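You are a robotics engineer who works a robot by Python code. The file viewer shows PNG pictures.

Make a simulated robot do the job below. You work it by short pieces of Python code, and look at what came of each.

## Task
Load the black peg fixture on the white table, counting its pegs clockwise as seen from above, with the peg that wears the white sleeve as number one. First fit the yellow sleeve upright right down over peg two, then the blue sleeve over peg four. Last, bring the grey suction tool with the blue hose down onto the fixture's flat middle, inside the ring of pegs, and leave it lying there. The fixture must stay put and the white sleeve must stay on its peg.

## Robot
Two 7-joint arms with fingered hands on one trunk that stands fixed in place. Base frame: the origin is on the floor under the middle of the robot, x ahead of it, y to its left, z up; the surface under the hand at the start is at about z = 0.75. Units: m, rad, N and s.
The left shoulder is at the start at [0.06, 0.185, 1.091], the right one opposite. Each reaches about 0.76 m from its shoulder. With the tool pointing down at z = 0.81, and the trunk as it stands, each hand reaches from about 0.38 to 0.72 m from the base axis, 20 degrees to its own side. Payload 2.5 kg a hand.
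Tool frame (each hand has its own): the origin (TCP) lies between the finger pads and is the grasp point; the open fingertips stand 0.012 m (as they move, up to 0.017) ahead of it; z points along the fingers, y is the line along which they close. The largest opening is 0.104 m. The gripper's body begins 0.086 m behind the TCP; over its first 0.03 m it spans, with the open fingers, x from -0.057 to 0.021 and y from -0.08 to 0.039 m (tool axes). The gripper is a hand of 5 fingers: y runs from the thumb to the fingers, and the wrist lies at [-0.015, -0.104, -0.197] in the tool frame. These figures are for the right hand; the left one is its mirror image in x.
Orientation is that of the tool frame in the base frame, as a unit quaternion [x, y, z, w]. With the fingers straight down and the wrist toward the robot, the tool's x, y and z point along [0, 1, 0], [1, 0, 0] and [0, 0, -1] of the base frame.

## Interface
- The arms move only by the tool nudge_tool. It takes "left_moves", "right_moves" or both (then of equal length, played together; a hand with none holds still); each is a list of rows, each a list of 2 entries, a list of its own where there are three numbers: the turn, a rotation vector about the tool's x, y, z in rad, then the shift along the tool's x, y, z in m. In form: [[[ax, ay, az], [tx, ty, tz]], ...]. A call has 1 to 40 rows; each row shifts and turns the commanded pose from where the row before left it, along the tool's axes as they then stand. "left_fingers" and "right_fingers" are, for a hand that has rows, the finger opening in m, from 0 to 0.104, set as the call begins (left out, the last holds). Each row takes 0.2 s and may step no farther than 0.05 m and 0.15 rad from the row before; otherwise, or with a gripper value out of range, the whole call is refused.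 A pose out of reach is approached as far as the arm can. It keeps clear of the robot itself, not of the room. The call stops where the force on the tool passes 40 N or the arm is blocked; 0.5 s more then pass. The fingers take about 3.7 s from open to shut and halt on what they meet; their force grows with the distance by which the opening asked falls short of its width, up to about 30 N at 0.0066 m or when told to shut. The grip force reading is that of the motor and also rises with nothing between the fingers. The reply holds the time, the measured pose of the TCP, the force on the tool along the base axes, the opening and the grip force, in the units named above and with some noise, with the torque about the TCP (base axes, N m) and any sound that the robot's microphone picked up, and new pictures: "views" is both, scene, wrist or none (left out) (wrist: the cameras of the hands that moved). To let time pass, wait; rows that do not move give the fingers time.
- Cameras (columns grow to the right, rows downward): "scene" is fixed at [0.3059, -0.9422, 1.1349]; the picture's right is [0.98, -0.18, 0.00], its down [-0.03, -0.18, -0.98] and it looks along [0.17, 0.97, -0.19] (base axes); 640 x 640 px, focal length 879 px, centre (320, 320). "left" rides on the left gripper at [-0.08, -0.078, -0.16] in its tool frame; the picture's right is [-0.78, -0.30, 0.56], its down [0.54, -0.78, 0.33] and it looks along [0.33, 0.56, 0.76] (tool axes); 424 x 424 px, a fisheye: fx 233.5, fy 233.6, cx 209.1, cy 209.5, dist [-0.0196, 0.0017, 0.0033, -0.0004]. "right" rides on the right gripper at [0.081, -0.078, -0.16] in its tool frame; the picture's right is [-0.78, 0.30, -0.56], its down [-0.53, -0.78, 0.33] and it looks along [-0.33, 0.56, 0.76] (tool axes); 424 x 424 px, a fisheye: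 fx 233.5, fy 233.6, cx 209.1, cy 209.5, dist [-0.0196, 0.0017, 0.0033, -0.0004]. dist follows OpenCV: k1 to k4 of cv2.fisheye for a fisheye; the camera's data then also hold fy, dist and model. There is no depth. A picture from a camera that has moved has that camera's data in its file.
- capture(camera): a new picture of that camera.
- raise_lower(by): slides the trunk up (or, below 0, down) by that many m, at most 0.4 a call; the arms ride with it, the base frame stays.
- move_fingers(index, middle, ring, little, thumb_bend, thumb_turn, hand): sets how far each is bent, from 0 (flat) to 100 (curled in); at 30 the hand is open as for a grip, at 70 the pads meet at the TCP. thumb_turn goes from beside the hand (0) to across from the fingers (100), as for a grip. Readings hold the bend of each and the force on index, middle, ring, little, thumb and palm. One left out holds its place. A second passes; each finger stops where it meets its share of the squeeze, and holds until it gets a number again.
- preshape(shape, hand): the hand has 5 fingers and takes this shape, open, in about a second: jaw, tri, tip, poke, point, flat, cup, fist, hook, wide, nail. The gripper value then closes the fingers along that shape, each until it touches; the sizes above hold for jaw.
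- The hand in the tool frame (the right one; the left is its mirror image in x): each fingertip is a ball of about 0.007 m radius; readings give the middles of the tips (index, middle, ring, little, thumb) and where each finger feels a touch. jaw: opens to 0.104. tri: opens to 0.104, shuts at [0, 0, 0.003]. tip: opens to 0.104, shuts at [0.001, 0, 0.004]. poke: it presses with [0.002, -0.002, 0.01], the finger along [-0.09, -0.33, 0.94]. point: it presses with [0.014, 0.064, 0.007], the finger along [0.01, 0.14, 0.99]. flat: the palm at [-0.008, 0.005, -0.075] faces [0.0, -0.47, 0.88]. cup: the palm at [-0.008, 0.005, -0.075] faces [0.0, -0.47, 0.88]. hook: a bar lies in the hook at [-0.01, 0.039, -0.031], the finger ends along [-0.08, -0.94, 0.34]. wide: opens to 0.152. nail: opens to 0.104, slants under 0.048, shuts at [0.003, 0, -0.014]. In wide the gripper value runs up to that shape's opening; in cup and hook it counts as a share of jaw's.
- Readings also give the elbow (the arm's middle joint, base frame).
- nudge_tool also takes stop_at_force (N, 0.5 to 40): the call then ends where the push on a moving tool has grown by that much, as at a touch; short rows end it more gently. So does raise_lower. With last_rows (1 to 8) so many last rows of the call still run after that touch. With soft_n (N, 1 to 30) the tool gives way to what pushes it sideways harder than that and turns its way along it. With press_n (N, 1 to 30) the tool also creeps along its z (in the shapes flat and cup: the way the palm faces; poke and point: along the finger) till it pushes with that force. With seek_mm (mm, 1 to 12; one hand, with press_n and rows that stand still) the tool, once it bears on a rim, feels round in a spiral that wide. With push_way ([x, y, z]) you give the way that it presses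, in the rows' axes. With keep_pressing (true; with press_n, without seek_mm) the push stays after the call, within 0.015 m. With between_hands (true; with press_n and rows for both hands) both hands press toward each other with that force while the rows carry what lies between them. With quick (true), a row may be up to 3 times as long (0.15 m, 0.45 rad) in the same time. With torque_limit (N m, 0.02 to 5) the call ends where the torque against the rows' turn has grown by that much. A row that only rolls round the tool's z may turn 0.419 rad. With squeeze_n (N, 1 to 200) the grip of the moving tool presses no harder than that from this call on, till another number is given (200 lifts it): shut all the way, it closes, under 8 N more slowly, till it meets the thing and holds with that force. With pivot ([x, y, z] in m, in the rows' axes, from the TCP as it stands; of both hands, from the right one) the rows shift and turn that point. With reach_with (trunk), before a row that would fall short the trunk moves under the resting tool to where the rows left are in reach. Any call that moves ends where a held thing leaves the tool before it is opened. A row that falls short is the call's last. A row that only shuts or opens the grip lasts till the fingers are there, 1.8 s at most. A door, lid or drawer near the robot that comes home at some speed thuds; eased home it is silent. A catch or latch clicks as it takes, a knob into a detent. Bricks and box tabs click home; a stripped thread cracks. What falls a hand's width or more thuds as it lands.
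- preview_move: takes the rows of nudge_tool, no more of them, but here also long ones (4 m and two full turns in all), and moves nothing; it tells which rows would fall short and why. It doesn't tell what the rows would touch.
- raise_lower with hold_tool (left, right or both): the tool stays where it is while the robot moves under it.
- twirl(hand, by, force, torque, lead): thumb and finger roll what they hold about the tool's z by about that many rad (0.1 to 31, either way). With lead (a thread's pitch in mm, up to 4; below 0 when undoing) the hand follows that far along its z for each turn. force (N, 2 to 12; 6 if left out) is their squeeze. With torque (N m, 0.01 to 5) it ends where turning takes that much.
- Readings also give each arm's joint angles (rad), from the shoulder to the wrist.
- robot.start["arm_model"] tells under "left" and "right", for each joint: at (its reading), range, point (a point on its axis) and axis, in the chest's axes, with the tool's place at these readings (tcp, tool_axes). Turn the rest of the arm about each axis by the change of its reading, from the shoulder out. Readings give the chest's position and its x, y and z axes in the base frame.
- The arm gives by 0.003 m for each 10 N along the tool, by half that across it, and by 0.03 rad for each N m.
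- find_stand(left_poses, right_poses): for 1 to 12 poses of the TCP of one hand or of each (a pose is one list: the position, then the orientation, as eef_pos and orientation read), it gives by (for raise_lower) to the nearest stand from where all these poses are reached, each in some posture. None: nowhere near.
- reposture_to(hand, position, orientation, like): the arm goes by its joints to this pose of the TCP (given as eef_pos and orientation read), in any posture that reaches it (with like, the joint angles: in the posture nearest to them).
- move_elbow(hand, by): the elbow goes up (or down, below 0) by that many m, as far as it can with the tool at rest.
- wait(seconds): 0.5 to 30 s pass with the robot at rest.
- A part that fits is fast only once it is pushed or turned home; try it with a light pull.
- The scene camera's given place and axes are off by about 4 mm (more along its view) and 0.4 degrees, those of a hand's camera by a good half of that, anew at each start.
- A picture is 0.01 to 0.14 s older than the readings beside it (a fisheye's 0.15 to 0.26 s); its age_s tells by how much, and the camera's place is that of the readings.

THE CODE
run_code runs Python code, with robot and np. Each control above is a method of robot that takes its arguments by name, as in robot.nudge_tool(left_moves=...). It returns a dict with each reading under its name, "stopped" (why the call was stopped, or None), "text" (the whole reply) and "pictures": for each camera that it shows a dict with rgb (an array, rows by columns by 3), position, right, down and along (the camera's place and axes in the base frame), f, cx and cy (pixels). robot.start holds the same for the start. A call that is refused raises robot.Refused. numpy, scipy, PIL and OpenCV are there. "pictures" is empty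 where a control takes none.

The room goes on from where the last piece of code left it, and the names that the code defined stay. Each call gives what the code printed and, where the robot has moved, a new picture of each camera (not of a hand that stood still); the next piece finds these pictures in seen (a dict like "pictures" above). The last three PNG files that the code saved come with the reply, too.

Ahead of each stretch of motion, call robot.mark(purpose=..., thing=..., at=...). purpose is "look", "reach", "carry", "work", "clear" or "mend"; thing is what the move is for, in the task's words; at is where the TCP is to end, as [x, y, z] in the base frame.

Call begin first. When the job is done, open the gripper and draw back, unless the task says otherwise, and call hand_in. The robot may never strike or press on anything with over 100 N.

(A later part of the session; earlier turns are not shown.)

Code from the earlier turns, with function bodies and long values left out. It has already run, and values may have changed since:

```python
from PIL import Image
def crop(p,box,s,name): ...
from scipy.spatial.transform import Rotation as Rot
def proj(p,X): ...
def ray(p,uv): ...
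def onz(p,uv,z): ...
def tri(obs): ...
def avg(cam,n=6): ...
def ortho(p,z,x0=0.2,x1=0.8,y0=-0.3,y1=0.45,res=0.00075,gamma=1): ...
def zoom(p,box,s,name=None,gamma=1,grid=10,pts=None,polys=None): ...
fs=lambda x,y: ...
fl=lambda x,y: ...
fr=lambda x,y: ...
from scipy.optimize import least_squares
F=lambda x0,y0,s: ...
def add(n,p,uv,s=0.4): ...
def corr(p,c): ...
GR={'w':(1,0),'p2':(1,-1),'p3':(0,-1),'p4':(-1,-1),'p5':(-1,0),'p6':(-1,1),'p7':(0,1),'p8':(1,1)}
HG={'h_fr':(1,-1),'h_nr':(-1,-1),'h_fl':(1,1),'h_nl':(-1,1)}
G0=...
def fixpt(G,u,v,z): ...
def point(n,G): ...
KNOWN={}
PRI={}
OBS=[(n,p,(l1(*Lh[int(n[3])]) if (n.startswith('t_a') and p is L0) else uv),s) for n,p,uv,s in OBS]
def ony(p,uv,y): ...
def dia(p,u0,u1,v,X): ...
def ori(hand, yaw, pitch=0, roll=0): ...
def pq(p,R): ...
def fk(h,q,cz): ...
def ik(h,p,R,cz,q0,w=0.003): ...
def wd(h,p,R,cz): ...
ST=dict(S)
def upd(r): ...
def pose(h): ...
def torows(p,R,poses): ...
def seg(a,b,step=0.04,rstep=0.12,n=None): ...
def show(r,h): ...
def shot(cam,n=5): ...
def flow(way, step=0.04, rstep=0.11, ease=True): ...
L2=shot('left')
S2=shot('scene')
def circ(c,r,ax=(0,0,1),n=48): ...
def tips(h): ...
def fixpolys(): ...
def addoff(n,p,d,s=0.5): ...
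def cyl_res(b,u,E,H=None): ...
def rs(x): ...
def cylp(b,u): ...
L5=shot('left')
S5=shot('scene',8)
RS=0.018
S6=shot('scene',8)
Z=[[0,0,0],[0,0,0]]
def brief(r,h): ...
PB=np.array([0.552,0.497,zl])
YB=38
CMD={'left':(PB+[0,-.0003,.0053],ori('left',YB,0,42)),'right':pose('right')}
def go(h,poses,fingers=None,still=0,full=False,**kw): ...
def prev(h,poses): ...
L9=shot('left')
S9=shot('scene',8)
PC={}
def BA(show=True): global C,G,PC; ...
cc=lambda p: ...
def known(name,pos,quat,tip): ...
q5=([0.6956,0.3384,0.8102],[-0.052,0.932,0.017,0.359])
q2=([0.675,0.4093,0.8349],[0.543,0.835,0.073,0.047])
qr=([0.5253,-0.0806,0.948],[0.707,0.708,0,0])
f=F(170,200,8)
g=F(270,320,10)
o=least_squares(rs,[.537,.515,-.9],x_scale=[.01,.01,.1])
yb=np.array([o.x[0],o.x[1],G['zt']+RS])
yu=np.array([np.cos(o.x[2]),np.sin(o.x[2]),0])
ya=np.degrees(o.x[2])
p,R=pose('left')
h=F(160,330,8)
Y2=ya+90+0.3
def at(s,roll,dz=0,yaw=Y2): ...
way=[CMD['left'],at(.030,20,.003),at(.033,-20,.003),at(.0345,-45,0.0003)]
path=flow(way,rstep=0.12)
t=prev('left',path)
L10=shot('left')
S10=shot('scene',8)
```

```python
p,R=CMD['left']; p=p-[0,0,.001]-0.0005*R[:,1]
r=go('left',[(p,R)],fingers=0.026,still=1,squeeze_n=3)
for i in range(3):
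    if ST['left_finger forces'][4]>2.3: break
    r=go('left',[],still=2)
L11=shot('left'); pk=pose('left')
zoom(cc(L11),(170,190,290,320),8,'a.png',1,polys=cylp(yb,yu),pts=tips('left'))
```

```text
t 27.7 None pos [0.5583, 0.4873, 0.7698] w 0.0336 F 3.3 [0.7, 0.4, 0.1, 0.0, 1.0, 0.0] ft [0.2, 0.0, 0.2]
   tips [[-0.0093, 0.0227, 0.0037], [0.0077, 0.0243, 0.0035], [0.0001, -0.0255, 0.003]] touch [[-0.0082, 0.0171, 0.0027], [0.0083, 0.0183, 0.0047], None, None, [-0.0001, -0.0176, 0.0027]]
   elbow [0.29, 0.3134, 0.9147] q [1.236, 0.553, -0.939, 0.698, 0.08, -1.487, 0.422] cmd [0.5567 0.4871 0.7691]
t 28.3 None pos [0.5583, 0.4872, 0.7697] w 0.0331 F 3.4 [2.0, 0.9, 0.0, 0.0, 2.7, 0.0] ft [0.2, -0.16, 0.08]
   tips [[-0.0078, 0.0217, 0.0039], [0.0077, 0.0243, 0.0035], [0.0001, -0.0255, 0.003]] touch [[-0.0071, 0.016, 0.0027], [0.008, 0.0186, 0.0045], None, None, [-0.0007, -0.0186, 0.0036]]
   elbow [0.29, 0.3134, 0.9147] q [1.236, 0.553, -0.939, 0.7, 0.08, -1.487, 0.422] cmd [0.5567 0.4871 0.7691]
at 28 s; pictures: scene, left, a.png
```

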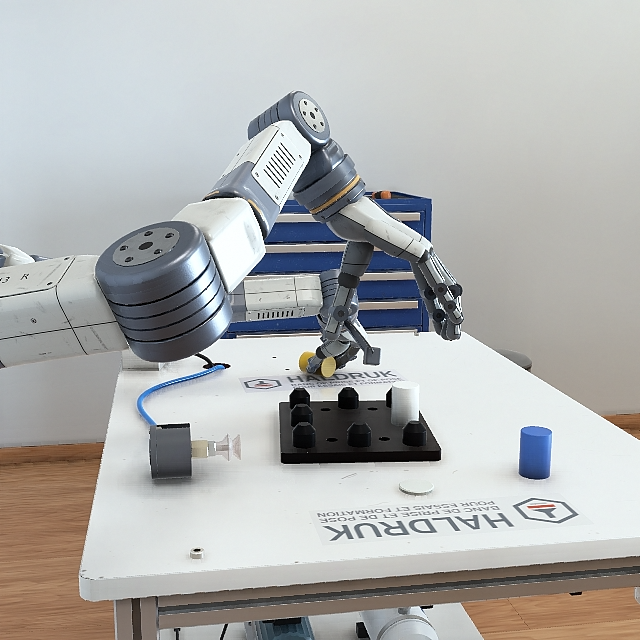

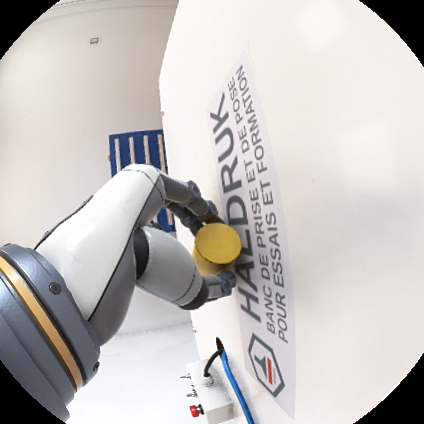

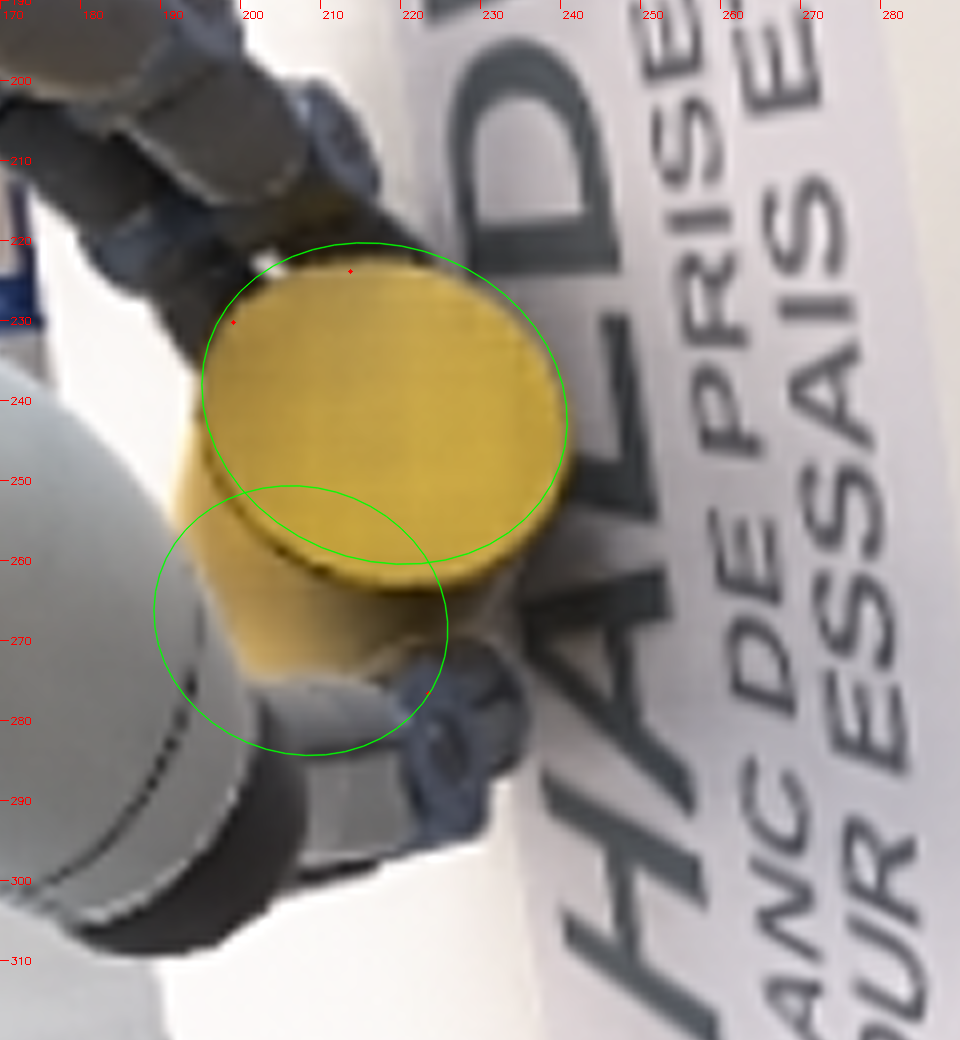

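```python
S11=shot('scene',8)
f=F(170,190,8)
E=[(cc(L11),'top',[f(370,256),f(250,292),f(198,400),f(228,500),f(300,562),f(410,590),f(520,550),f(572,440),f(545,340),f(470,278)],.5),(cc(L11),'side',[f(190,405),f(172,505)],.7)]
o=least_squares(rs,o.x,x_scale=[.01,.01,.1]); print(o.x,np.degrees(o.x[2]),o.fun.round(1))
def rs5(x):
    u=np.array([np.cos(x[3]),np.sin(x[3]),x[4]]);u/=np.linalg.norm(u)
    return np.r_[cyl_res(x[:3]-u*G['hs'],u,E),(x[:3]-(yb+yu*G['hs']))/.002,(x[3]-np.radians(ya))/.04,x[4]/.02]
o5=least_squares(rs5,np.r_[yb+yu*G['hs'],np.radians(ya),0],x_scale=[.01,.01,.01,.1,.1]); print(o5.x,o5.fun.round(1))
u=np.array([np.cos(o5.x[3]),np.sin(o5.x[3]),o5.x[4]]);u/=np.linalg.norm(u); v=np.cross([0,0,1],u); w=np.cross(u,v)
print(((tips('left')-o5.x[:3])@np.array([u,v,w]).T).round(4))
a=zoom(S10,(290,340,350,390),10);b=zoom(S11,(290,340,350,390),10);Image.fromarray(np.hstack([a,b])).save('a.png')
zoom(cc(L11),(230,310,310,410),8,'b.png',1,pts=np.array([point(n,G) for n in ['t_b0','t_b1','t_b2']]))
zoom(cc(L10),(230,310,310,410),8,'c.png',1,pts=np.array([point(n,G) for n in ['t_b0','t_b1','t_b2']]))
print(L10['position'],L11['position'],ST['left_orientation'],Rot.from_matrix(CMD['left'][1]).as_quat())
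```

```text
[ 0.53718127  0.51947535 -1.0243522 ] -58.691058034494574 [-0.9  1.2  1.9  1.6  0.3  0.   0.4  0.8  1.6  0.3  1.3 -0.8]
[ 0.56572048  0.47050426  0.7686723  -0.96973589  0.01036366] [-0.7  0.4  0.3  0.5  0.   0.3  0.3  0.1  1.3  0.4  0.8  0.1 -0.6 -1.8
  0.6 -0.8  0.5]
[[-0.0162  0.0252 -0.0069]
 [-0.0268  0.0273  0.0044]
 [ 0.0075 -0.0029  0.0599]
 [ 0.0026 -0.0042  0.0718]
 [-0.0191 -0.0222 -0.001 ]]
[0.5956 0.302  0.8253] [0.5952 0.3037 0.8236] [0.413, 0.827, 0.174, -0.341] [ 0.4152259   0.82531257  0.1719922  -0.34185566]
at 28 s; pictures: a.png, b.png, c.png
```

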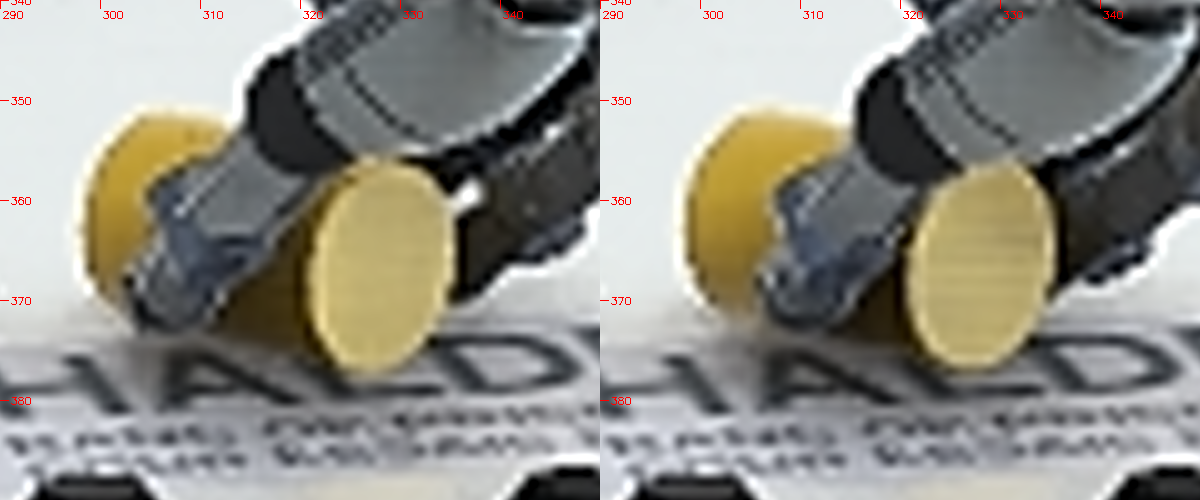

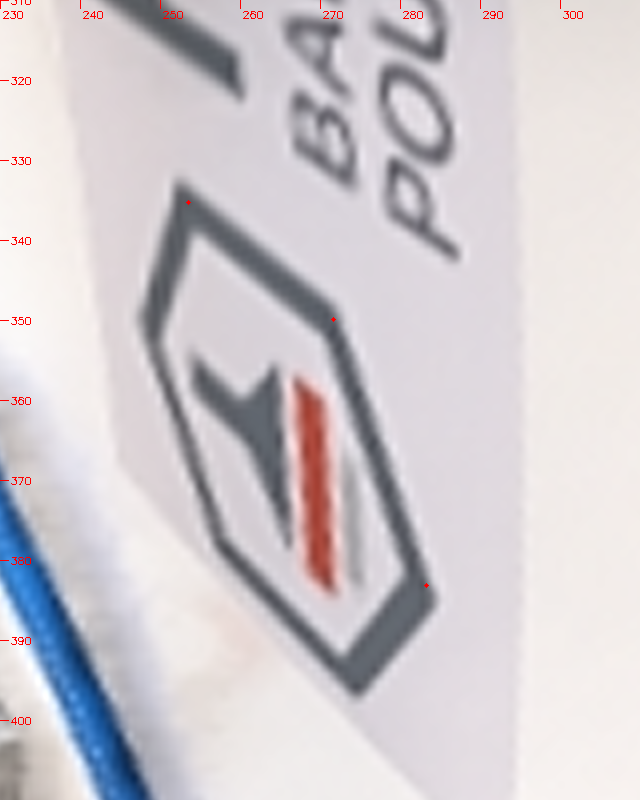

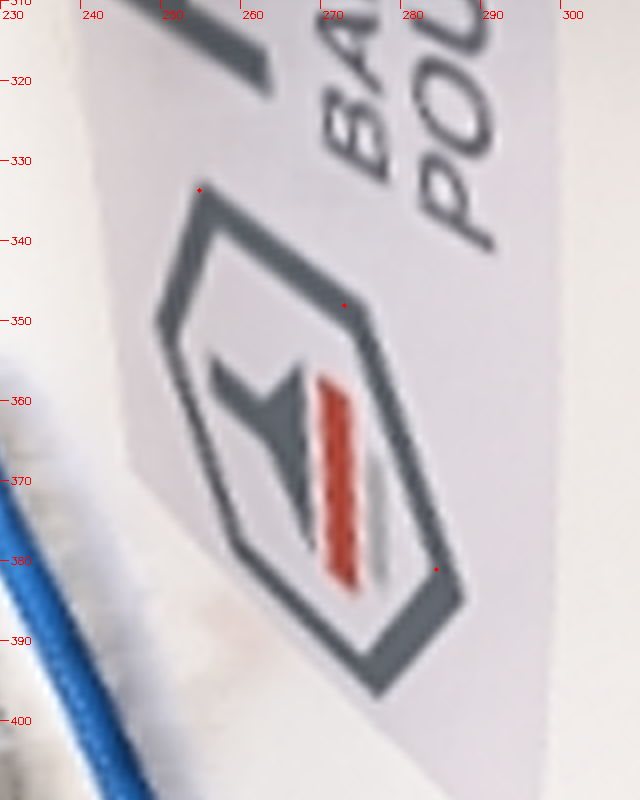

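```python
p,R=pose('left')
ytop_tool=R.T@(o5.x[:3]-p); yax_tool=R.T@u; yb_tool=ytop_tool-yax_tool*G['hs']; print(yb_tool,yax_tool)
p0,R0_=CMD['left']
way=[CMD['left'],(p0+[0,0,.008],ori('left',Y2,0,-40)),([0.568,0.465,0.790],ori('left',42,0,-10)),([0.585,0.43,0.796],ori('left',50,0,20)),([0.60,0.40,0.794],ori('left',58,0,45))]
path=flow(way,step=0.025,rstep=0.1)
def lowest(p,R,b,a):
    a=R@a; return (p+R@b)[2]-RS*np.sqrt(1-a[2]**2)-G['zt']
print([round(float(lowest(a,b,yb_tool,yax_tool)),4) for a,b in path]); print([float(wd('left',a,b,.9814)[1]) for a,b in path])
t=prev('left',path); print(len(path),t); assert 'every' in t
robot.mark(purpose='mend',thing='yellow sleeve, turned upright',at=[0.60,0.40,0.794])
r=go('left',path,still=2)
L12=shot('left'); S12=shot('scene',8)
a=zoom(L11,(170,200,270,300),6);b=zoom(L12,(170,200,270,300),6);Image.fromarray(np.hstack([a,b])).save('a.png')
p,R=pose('left')
zoom(cc(S12),(290,300,400,400),9,'b.png',polys=cylp(p+R@yb_tool,R@yax_tool),pts=tips('left'))
```

```text
[ 0.02415929 -0.00187293  0.02637473] [-0.69907607 -0.0407945  -0.71388266]
[0.0026, 0.0054, 0.0059, 0.0058, 0.0054, 0.0048, 0.0043, 0.0041, 0.0043, 0.0047, 0.0052, 0.0057, 0.0061, 0.0064, 0.0069, 0.0075, 0.0081, 0.0084, 0.0081]
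[0.5098, 0.5047, 0.4997, 0.4963, 0.4935, 0.4906, 0.4871, 0.4827, 0.4778, 0.4725, 0.4666, 0.4602, 0.4534, 0.4461, 0.4387, 0.4314, 0.4243, 0.4193, 0.4171]
19 every row is in reach
t 32.6 None pos [0.6007, 0.3996, 0.7941] w 0.0308 F 2.8 [1.9, 0.6, 0.1, 0.0, 2.5, 0.1] ft [-0.42, 0.3, -0.06]
   tips [[-0.0093, 0.0211, 0.0046], [0.0077, 0.0243, 0.0035], [-0.0006, -0.0249, 0.0026]] touch [[-0.0086, 0.0159, 0.0031], [0.0066, 0.0176, 0.005], None, None, [-0.0009, -0.0194, 0.0031]]
   elbow [0.1687, 0.3852, 0.8345] q [0.553, 0.85, -0.155, 1.497, 0.574, -1.035, 1.368] cmd [0.6   0.4   0.794]
at 33 s; pictures: scene, left, a.png, b.png
```

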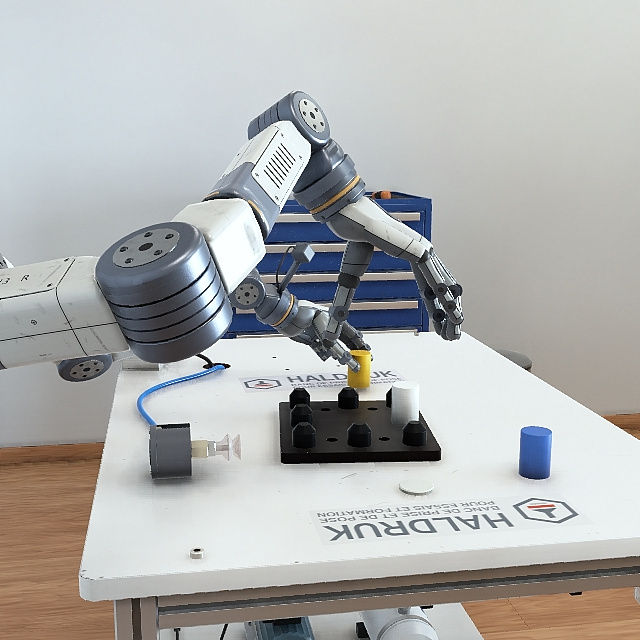

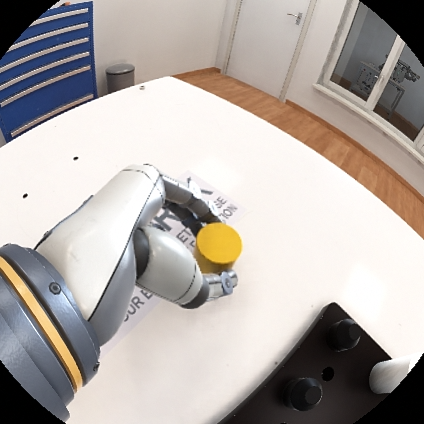

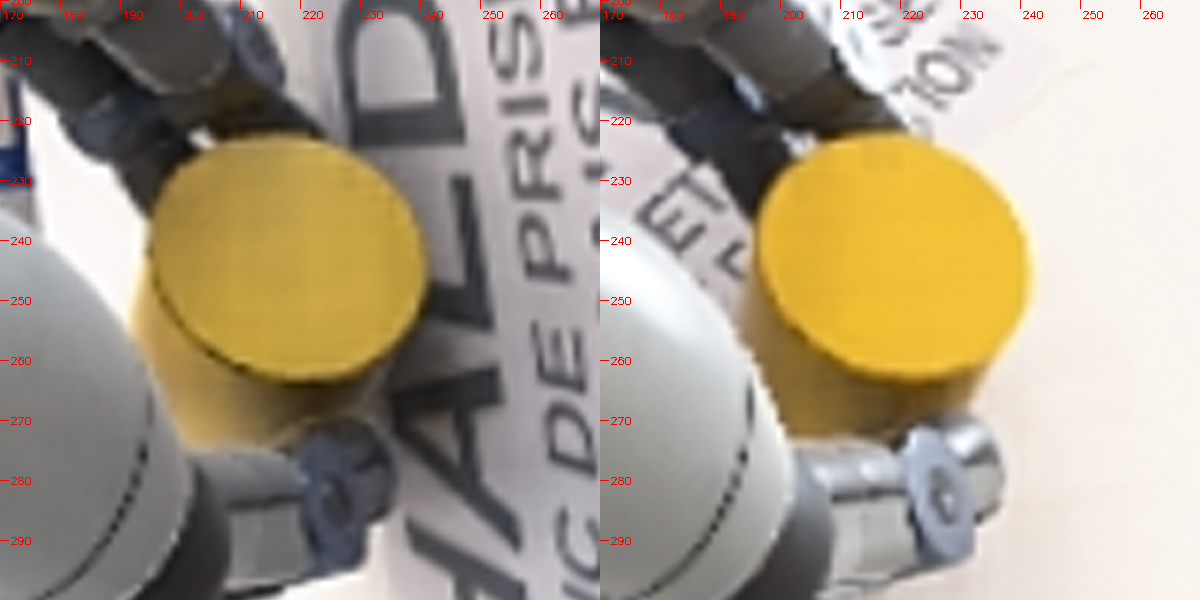

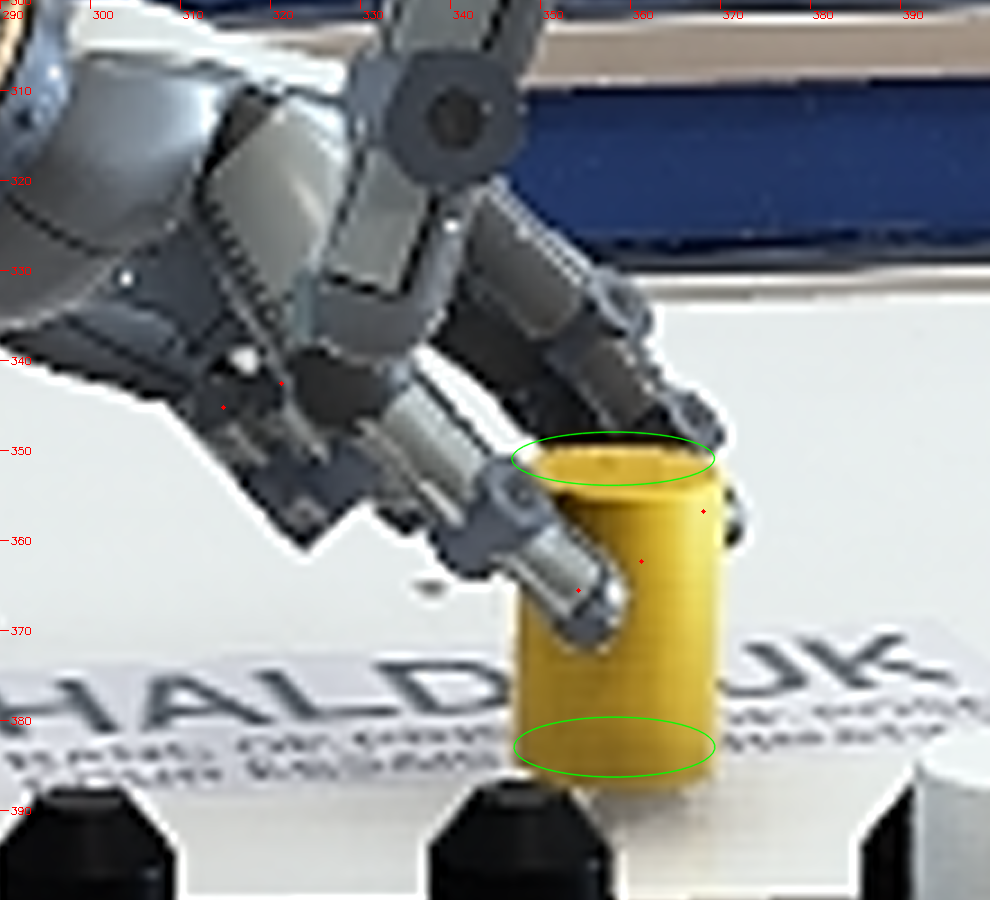

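```python
def fitcyl(E,b0,u0,sb=.005,su=.05):
    def un(x):
        u=Rot.from_rotvec(x[3:]).apply(u0); return x[:3]-u*G['hs']*.65,u
    c0=b0+u0*G['hs']*.65
    def res(x): return np.r_[cyl_res(*un(x),E),(x[:3]-c0)/sb,x[3:]/su]
    o=least_squares(res,np.r_[c0,0,0,0],x_scale=[.01]*3+[.1]*3)
    print('res',o.fun.round(1),'sd',np.sqrt(np.diag(np.linalg.inv(o.jac.T@o.jac))).round(4)); return un(o.x)
f=F(70,200,6); g=F(290,300,9)
E=[(cc(L12),'top',[f(875,131),f(790,162),f(754,235),f(775,312),f(835,364),f(915,382),f(992,355),f(1031,270),f(1005,190),f(945,143)],.5),(cc(L12),'side',[f(742,285),f(980,395),f(972,415)],.7),
   (cc(S12),'side',[g(720,560),g(718,660),g(716,750),g(516,630),g(514,750)],.35),(cc(S12),'top',[g(620,443),g(620,501)],.5),(cc(S12),'bot',[g(620,793),g(690,782)],.5)]
p,R=pose('left')
b,u=fitcyl(E,p+R@yb_tool,R@yax_tool,.004,.03); print(b,u)
yb_tool=R.T@(b-p); yax_tool=R.T@u; print(yb_tool,yax_tool)
zoom(cc(L12),(170,200,270,300),9,'a.png',polys=cylp(b,u))
zoom(cc(L12),(260,290,424,424),6,'b.png',0.5,polys=fixpolys())
```

```text
res [ 1.7  1.9  1.3  0.9  0.5  0.6  0.9  0.2  1.6  2.2  0.8  1.7  2.7  0.3
 -0.2 -0.7  0.5  1.1 -0.4  1.9  1.9  1.3  0.3  0.5 -0.5 -0.3  0.3  0. ] sd [0.0002 0.0003 0.0004 0.0118 0.0082 0.0146]
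[0.60196112 0.39909511 0.75617605] [-0.01713182 -0.02273805  0.99959466]
[0.02571936 0.00018798 0.02790252] [-0.7011044  -0.0272197  -0.71253891]
at 33 s; pictures: a.png, b.png
```

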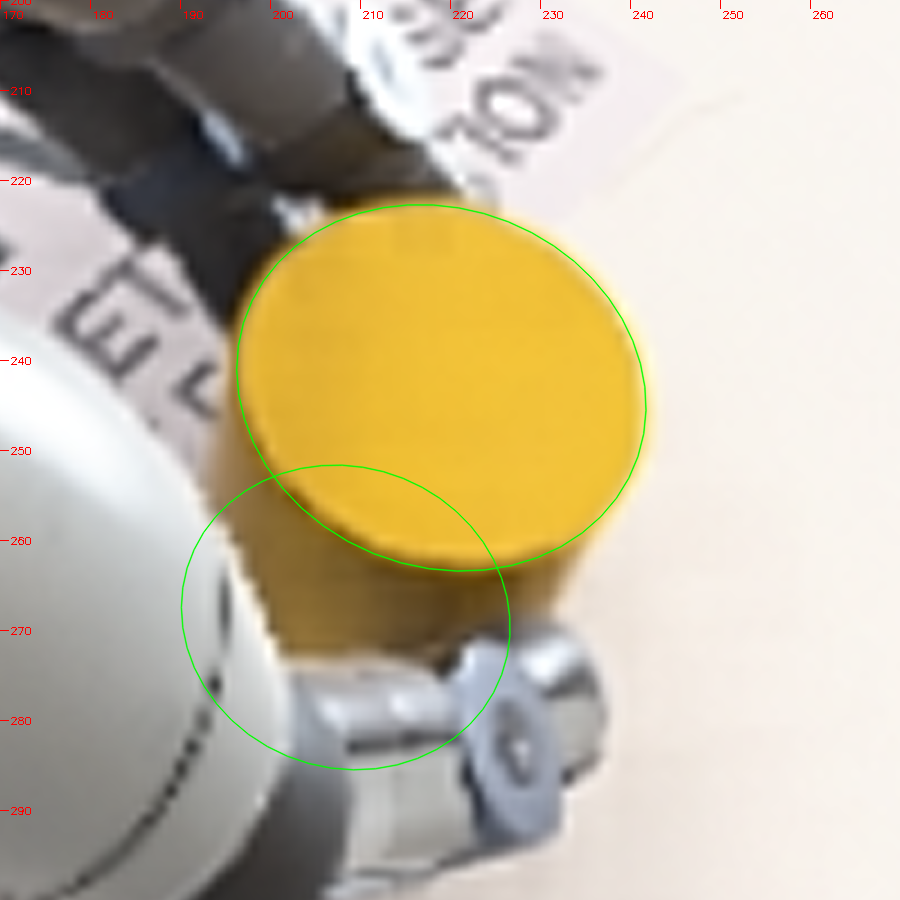

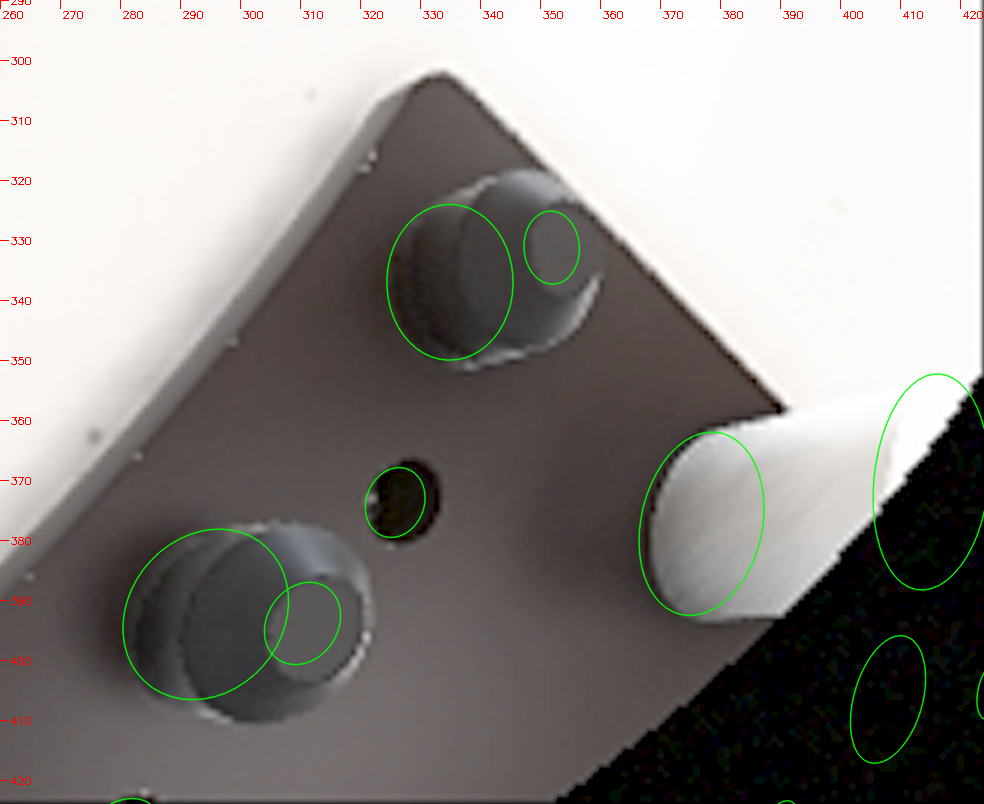

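```python
h=F(260,290,6)
for n,uv in dict(p8=(562,249),p7=(317,627),h_fl=(405,501)).items(): add(n,L12,h(*uv),0.6)
BA()
def upright(R,ax):
    a=R@ax; c=np.cross(a,[0,0,1]); return Rot.from_rotvec(c/np.linalg.norm(c)*np.arcsin(np.linalg.norm(c))).as_matrix()@R
R2=upright(ori('left',66,0,45),yax_tool); P2=point('p2',G)
hov=P2+[0,0,0.006]-R2@yb_tool; seat=np.array([P2[0],P2[1],G['zp']])-R2@yb_tool
robot.mark(purpose='carry',thing='yellow sleeve onto peg two',at=seat.round(4).tolist())
r=robot.raise_lower(by=0.078); brief(r,'left'); assert r['stopped'] is None
for k in CMD: CMD[k]=(CMD[k][0]+[0,0,.078],CMD[k][1])
way=[CMD['left'],([0.592,0.25,0.874],ori('left',62,0,45)),([hov[0]-.003,hov[1]+0.022,0.870],R2),(hov+[0,0.001,0.018],R2),(hov,R2)]
path=flow(way,step=0.028)
t=prev('left',path+[(seat,R2)]); print(len(path),t); assert 'every' in t
r=go('left',path,still=2)
L13=shot('left'); S13=shot('scene',8); R13=shot('right')
p,R=pose('left')
zoom(cc(L13),(150,190,280,320),8,'a.png',0.6,polys=cylp(p+R@yb_tool,R@yax_tool)+fixpolys())
zoom(cc(S13),(340,340,460,470),8,'b.png',0.7,polys=cylp(p+R@yb_tool,R@yax_tool)+fixpolys()[2:4])
zoom(cc(R13),(10,130,130,250),8,'c.png',0.6,polys=cylp(p+R@yb_tool,R@yax_tool)+fixpolys())
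```

```text
cost 38.180891345365325 271
scene [-0.0025  0.0039 -0.0018 -0.0074 -0.0036 -0.0067]
left [-0.0011  0.0014  0.001  -0.0009  0.0006 -0.0006]
right [ 0.0019  0.0001 -0.0021 -0.0011  0.0026  0.0019]
{'zt': (0.7494, 0.0007), 'fx': (0.5459, 0.0006), 'fy': (0.1786, 0.0009), 'yaw': (-0.1167, 0.002), 'a': (0.0704, 0.0002), 'b': (0.0812, 0.0003), 'ha': (0.0337, 0.0002), 'hb': (0.066, 0.0003), 'zp': (0.763, 0.0007), 'zpeg': (0.7898, 0.0007), 'zw': (0.8169, 0.0008), 'bx': (0.7281, 0.0009), 'by': (-0.0053, 0.0012), 'yx': (0.6752, 0.0008), 'yy': (0.4087, 0.001), 'hs': (0.0536, 0.0004)}
p2 left [-0.43 -1.4 ]
p2 [0.6063 0.0898 0.7898]
p4 [0.4666 0.1061 0.7898]
w [0.6158 0.1704 0.8169]
t 34.1 None pos [0.601, 0.3997, 0.8698] w 0.0315 F 3.0 [1.8, 0.8, 0.0, 0.0, 2.7, 0.0] ft [0.0, 0.3, 0.3]
   tips [[-0.0092, 0.0222, 0.0052], [0.0094, 0.024, 0.0035], [0.001, -0.0242, 0.0033]] touch [[-0.0077, 0.0158, 0.003], [0.0094, 0.0174, 0.0048], None, None, [0.0006, -0.0171, 0.0028]]
14 every row is in reach
t 37.4 None pos [0.6053, 0.0908, 0.8314] w 0.0322 F 2.5 [1.8, 0.8, 0.1, 0.0, 2.4, 0.0] ft [-0.03, -0.47, 0.07]
   tips [[-0.009, 0.0214, 0.0042], [0.008, 0.0236, 0.0029], [0.0, -0.0253, 0.0035]] touch [[-0.0077, 0.0157, 0.0032], [0.0079, 0.0181, 0.0035], None, None, [0.0, -0.0197, 0.003]]
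   elbow [0.2492, 0.2236, 0.8716] q [0.742, 0.197, -0.733, 1.585, -0.197, -1.548, 2.051] cmd [0.6055 0.091  0.8337]
at 37 s; pictures: scene, right, left, a.png, b.png, c.png
```

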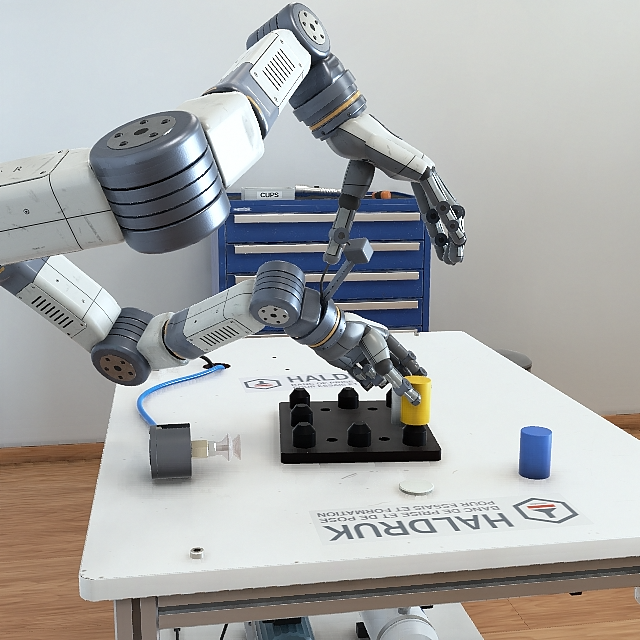

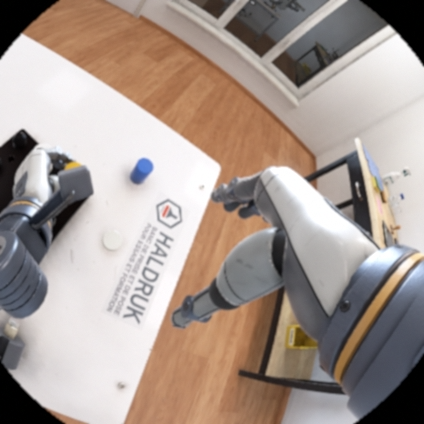

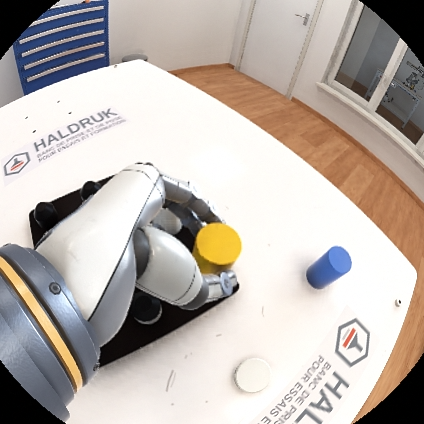

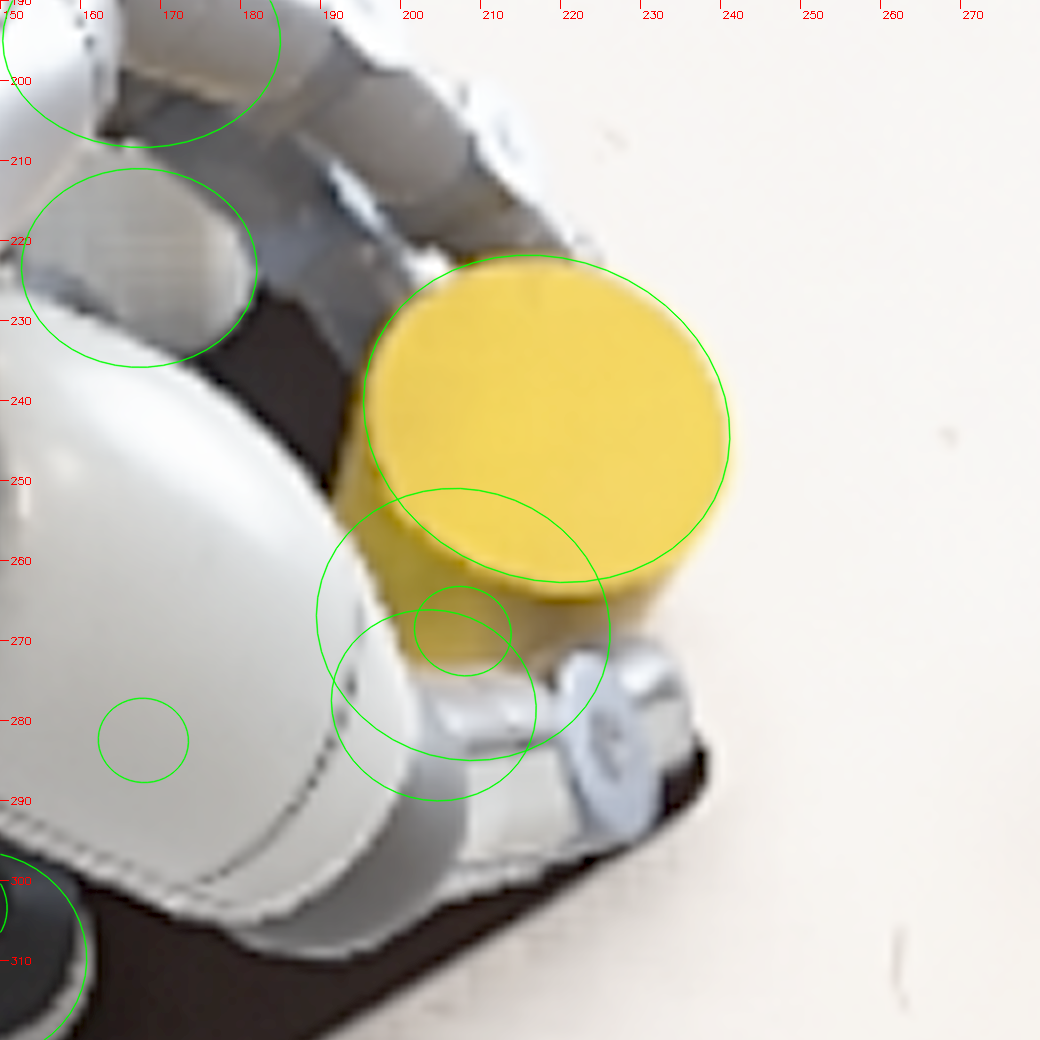

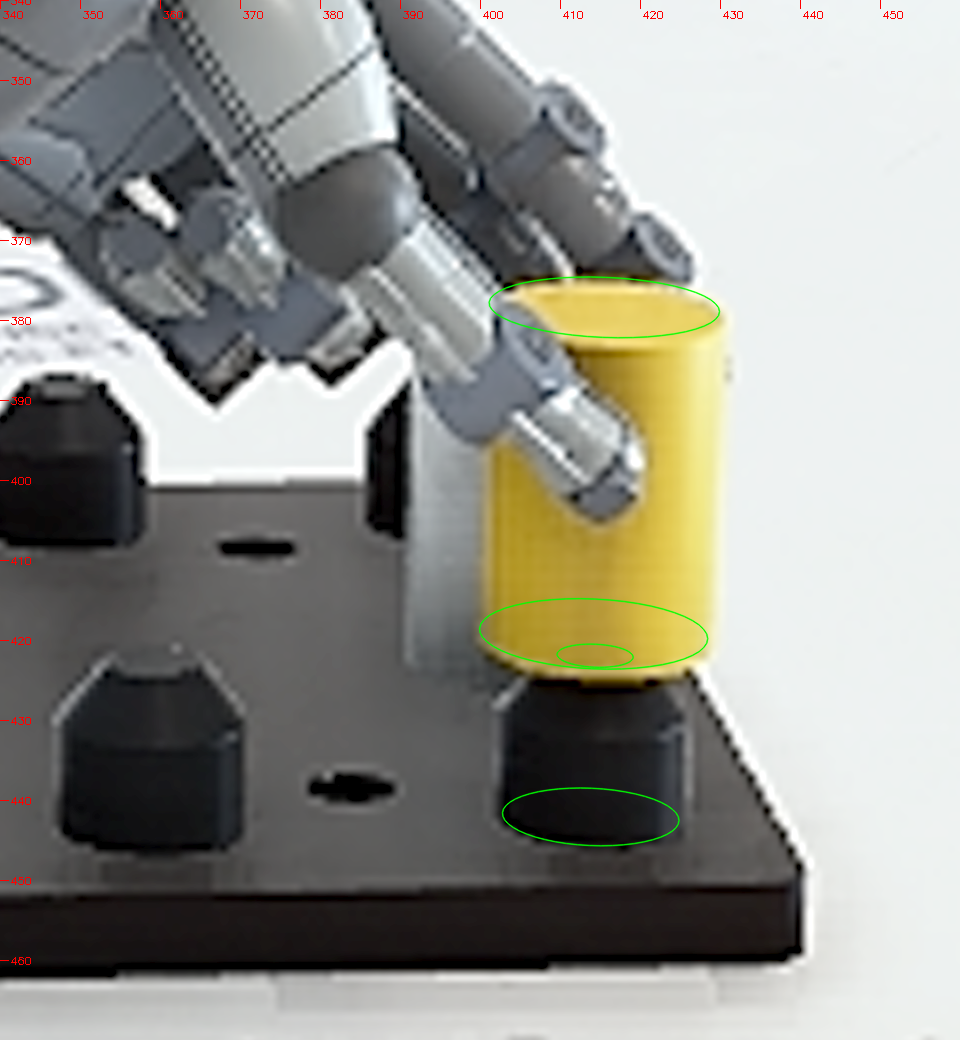

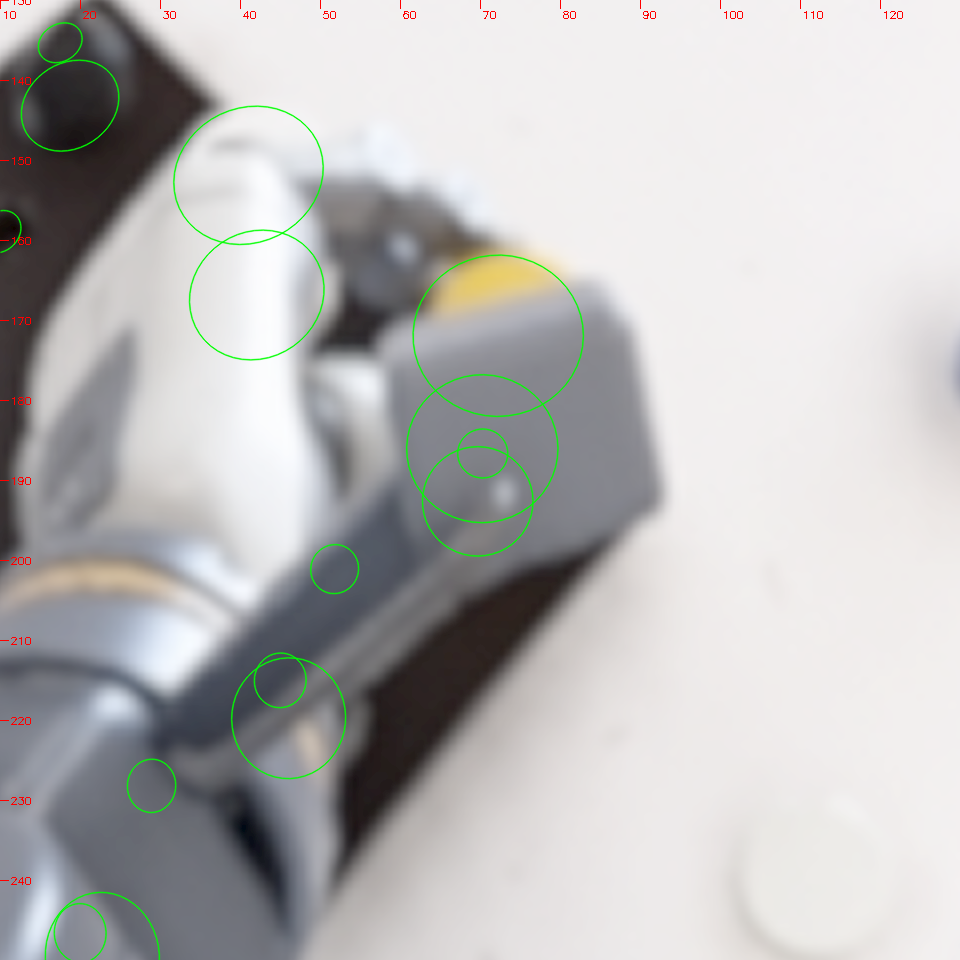

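```python
def fixpolys():
    o=[]
    for n in GR:
        X=point(n,G)
        if n=='w': o+=[circ(X,.0185),circ([X[0],X[1],G['zp']],.0185)]
        else: o+=[circ(X,.007),circ([X[0],X[1],G['zp']+.0155],.0147)]
    for n in HG: o.append(circ(point(n,G),.0065))
    return o
zoom(cc(L13),(110,270,190,350),10,'a.png',0.5,polys=fixpolys())
zoom(cc(L13),(20,165,120,245),10,'b.png',0.5,polys=fixpolys())
zoom(cc(L13),(290,235,390,380),7,'c.png',1,polys=cylp(point('blue_b',G),np.array([0,0,1.])),pts=np.array([point('t_a%d'%i,G) for i in range(6)]))
```

```text
at 37 s; pictures: a.png, b.png, c.png
```

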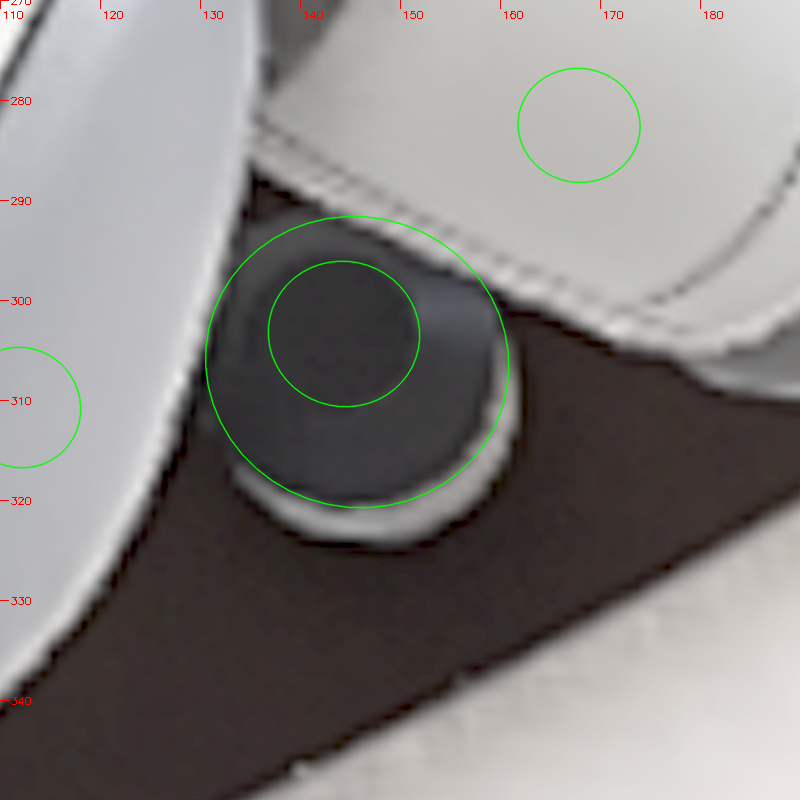

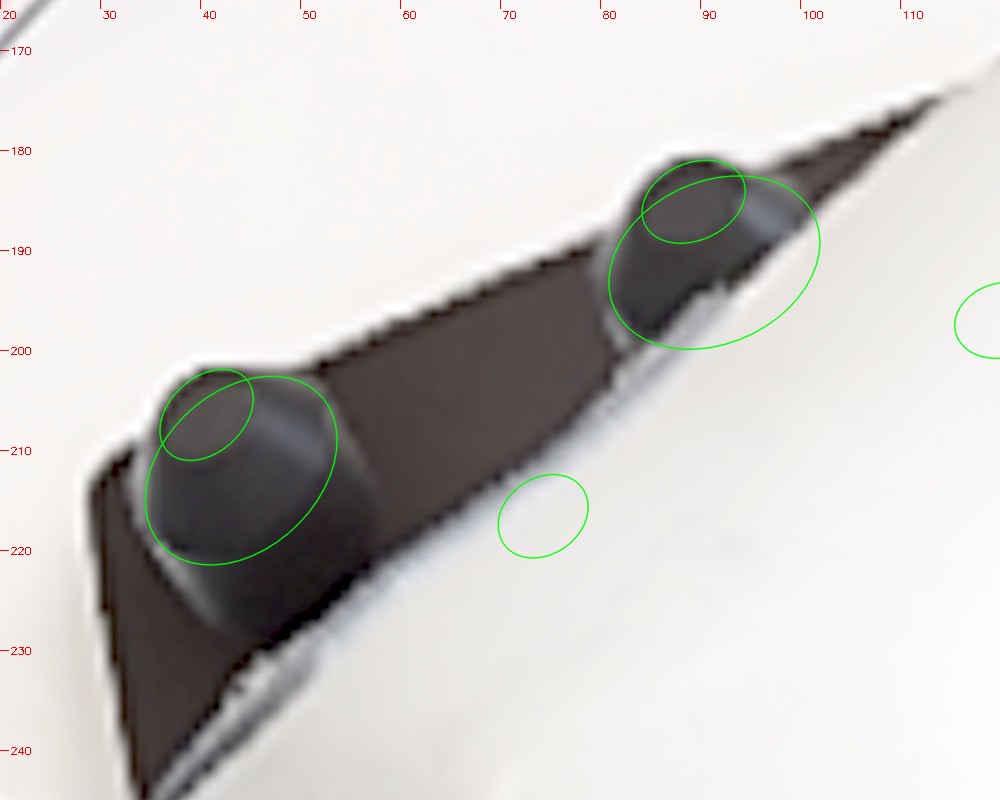

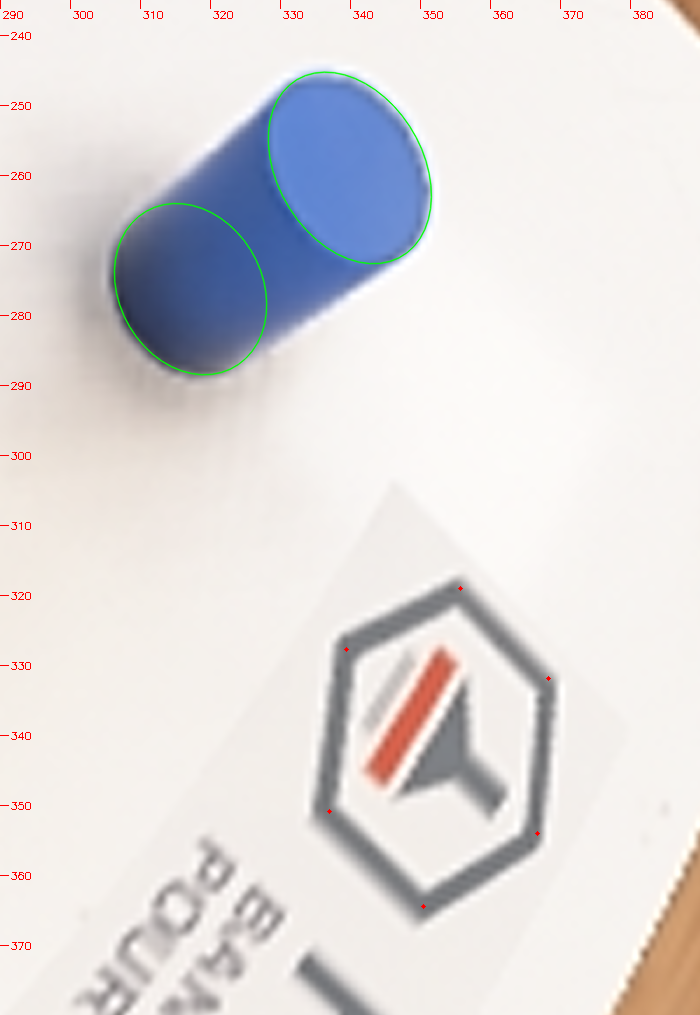

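```python
for n,d in dict(p3=[-.7,-.3],p6=[-.6,-.1],p7=[-.6,-.2],blue_t=[-.2,.1],blue_b=[-.3,.3],t_a0=[0,0],t_a1=[-.2,.5],t_a2=[-.2,.8],t_a3=[-.3,1],t_a4=[-.3,.4],t_a5=[-.7,0]).items(): addoff(n,L13,d)
BA(False); RS=0.0183
f=F(150,190,8); g=F(340,340,8)
E=[(cc(L13),'top',[f(530,255),f(420,294),f(365,400),f(400,510),f(480,575),f(570,597),f(675,560),f(733,445),f(700,335),f(620,272)],.5),(cc(L13),'side',[f(352,400),f(334,480),f(668,595),f(648,635)],.7),
   (cc(S13),'side',[g(726,380),g(722,520),g(717,640),g(484,470),g(480,630)],.35),(cc(S13),'top',[g(600,281),g(630,350)],.5),(cc(S13),'bot',[g(610,684),g(690,673),g(520,671)],.5)]
p,R=pose('left'); b,u=fitcyl(E,p+R@yb_tool,R@yax_tool,.003,.02); P2=point('p2',G)
print(b,u,P2,ST['chest position'])
d=(P2-b); d[2]=0; print('offset',d); assert np.linalg.norm(d)<0.003
for k in CMD: CMD[k]=(CMD[k][0]-[0,0,.0023],CMD[k][1])
p0,R0_=CMD['left']; drop=b[2]-G['zp']
robot.mark(purpose='work',thing='yellow sleeve down over peg two',at=(p0+d-[0,0,drop]).round(4).tolist())
path=seg(CMD['left'],(p0+d-[0,0,.008],R0_),.004); path+=seg(path[-1],(p0+d-[0,0,drop+.0005],R0_),.003)
r=go('left',path,stop_at_force=2.5,still=2)
L14=shot('left'); S14=shot('scene',8)
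sp=cylp(np.array([P2[0],P2[1],G['zp']]),np.array([0,0,1.]))
zoom(cc(L14),(150,190,280,320),8,'a.png',0.6,polys=sp)
zoom(cc(S14),(340,360,460,470),8,'b.png',0.7,polys=sp)
```

```text
res [ 1.   0.3 -0.  -0.   0.3  1.   0.1 -0.3  1.3  1.7  1.6  1.5  0.8  1.9
  0.3  0.8  0.6  1.5  1.1  0.8  0.2  1.2  1.   1.3  0.3 -0.1 -0.5  0.7
 -0.1 -0. ] sd [0.0002 0.0003 0.0003 0.0111 0.0068 0.02  ]
[0.60687486 0.08988095 0.79202797] [ 0.00112143 -0.02178549  0.99976204] [0.60634581 0.08992769 0.78976342] [0.0007, 0.0004, 1.0584]
offset [-5.29044396e-04  4.67423970e-05  0.00000000e+00]
t 40.2 None pos [0.6059, 0.09, 0.8029] w 0.0322 F 3.0 [1.8, 0.7, 0.0, 0.0, 2.6, 0.0] ft [-0.07, -0.13, 0.21]
   tips [[-0.009, 0.0214, 0.0042], [0.008, 0.0236, 0.0029], [0.0, -0.0253, 0.0035]] touch [[-0.0076, 0.0156, 0.0024], [0.008, 0.0176, 0.0056], None, None, [0.0006, -0.0183, 0.0036]]
   elbow [0.2429, 0.2239, 0.8647] q [0.693, 0.197, -0.745, 1.538, -0.23, -1.475, 2.087] cmd [0.605  0.0911 0.8019]
at 40 s; pictures: scene, left, a.png, b.png
```

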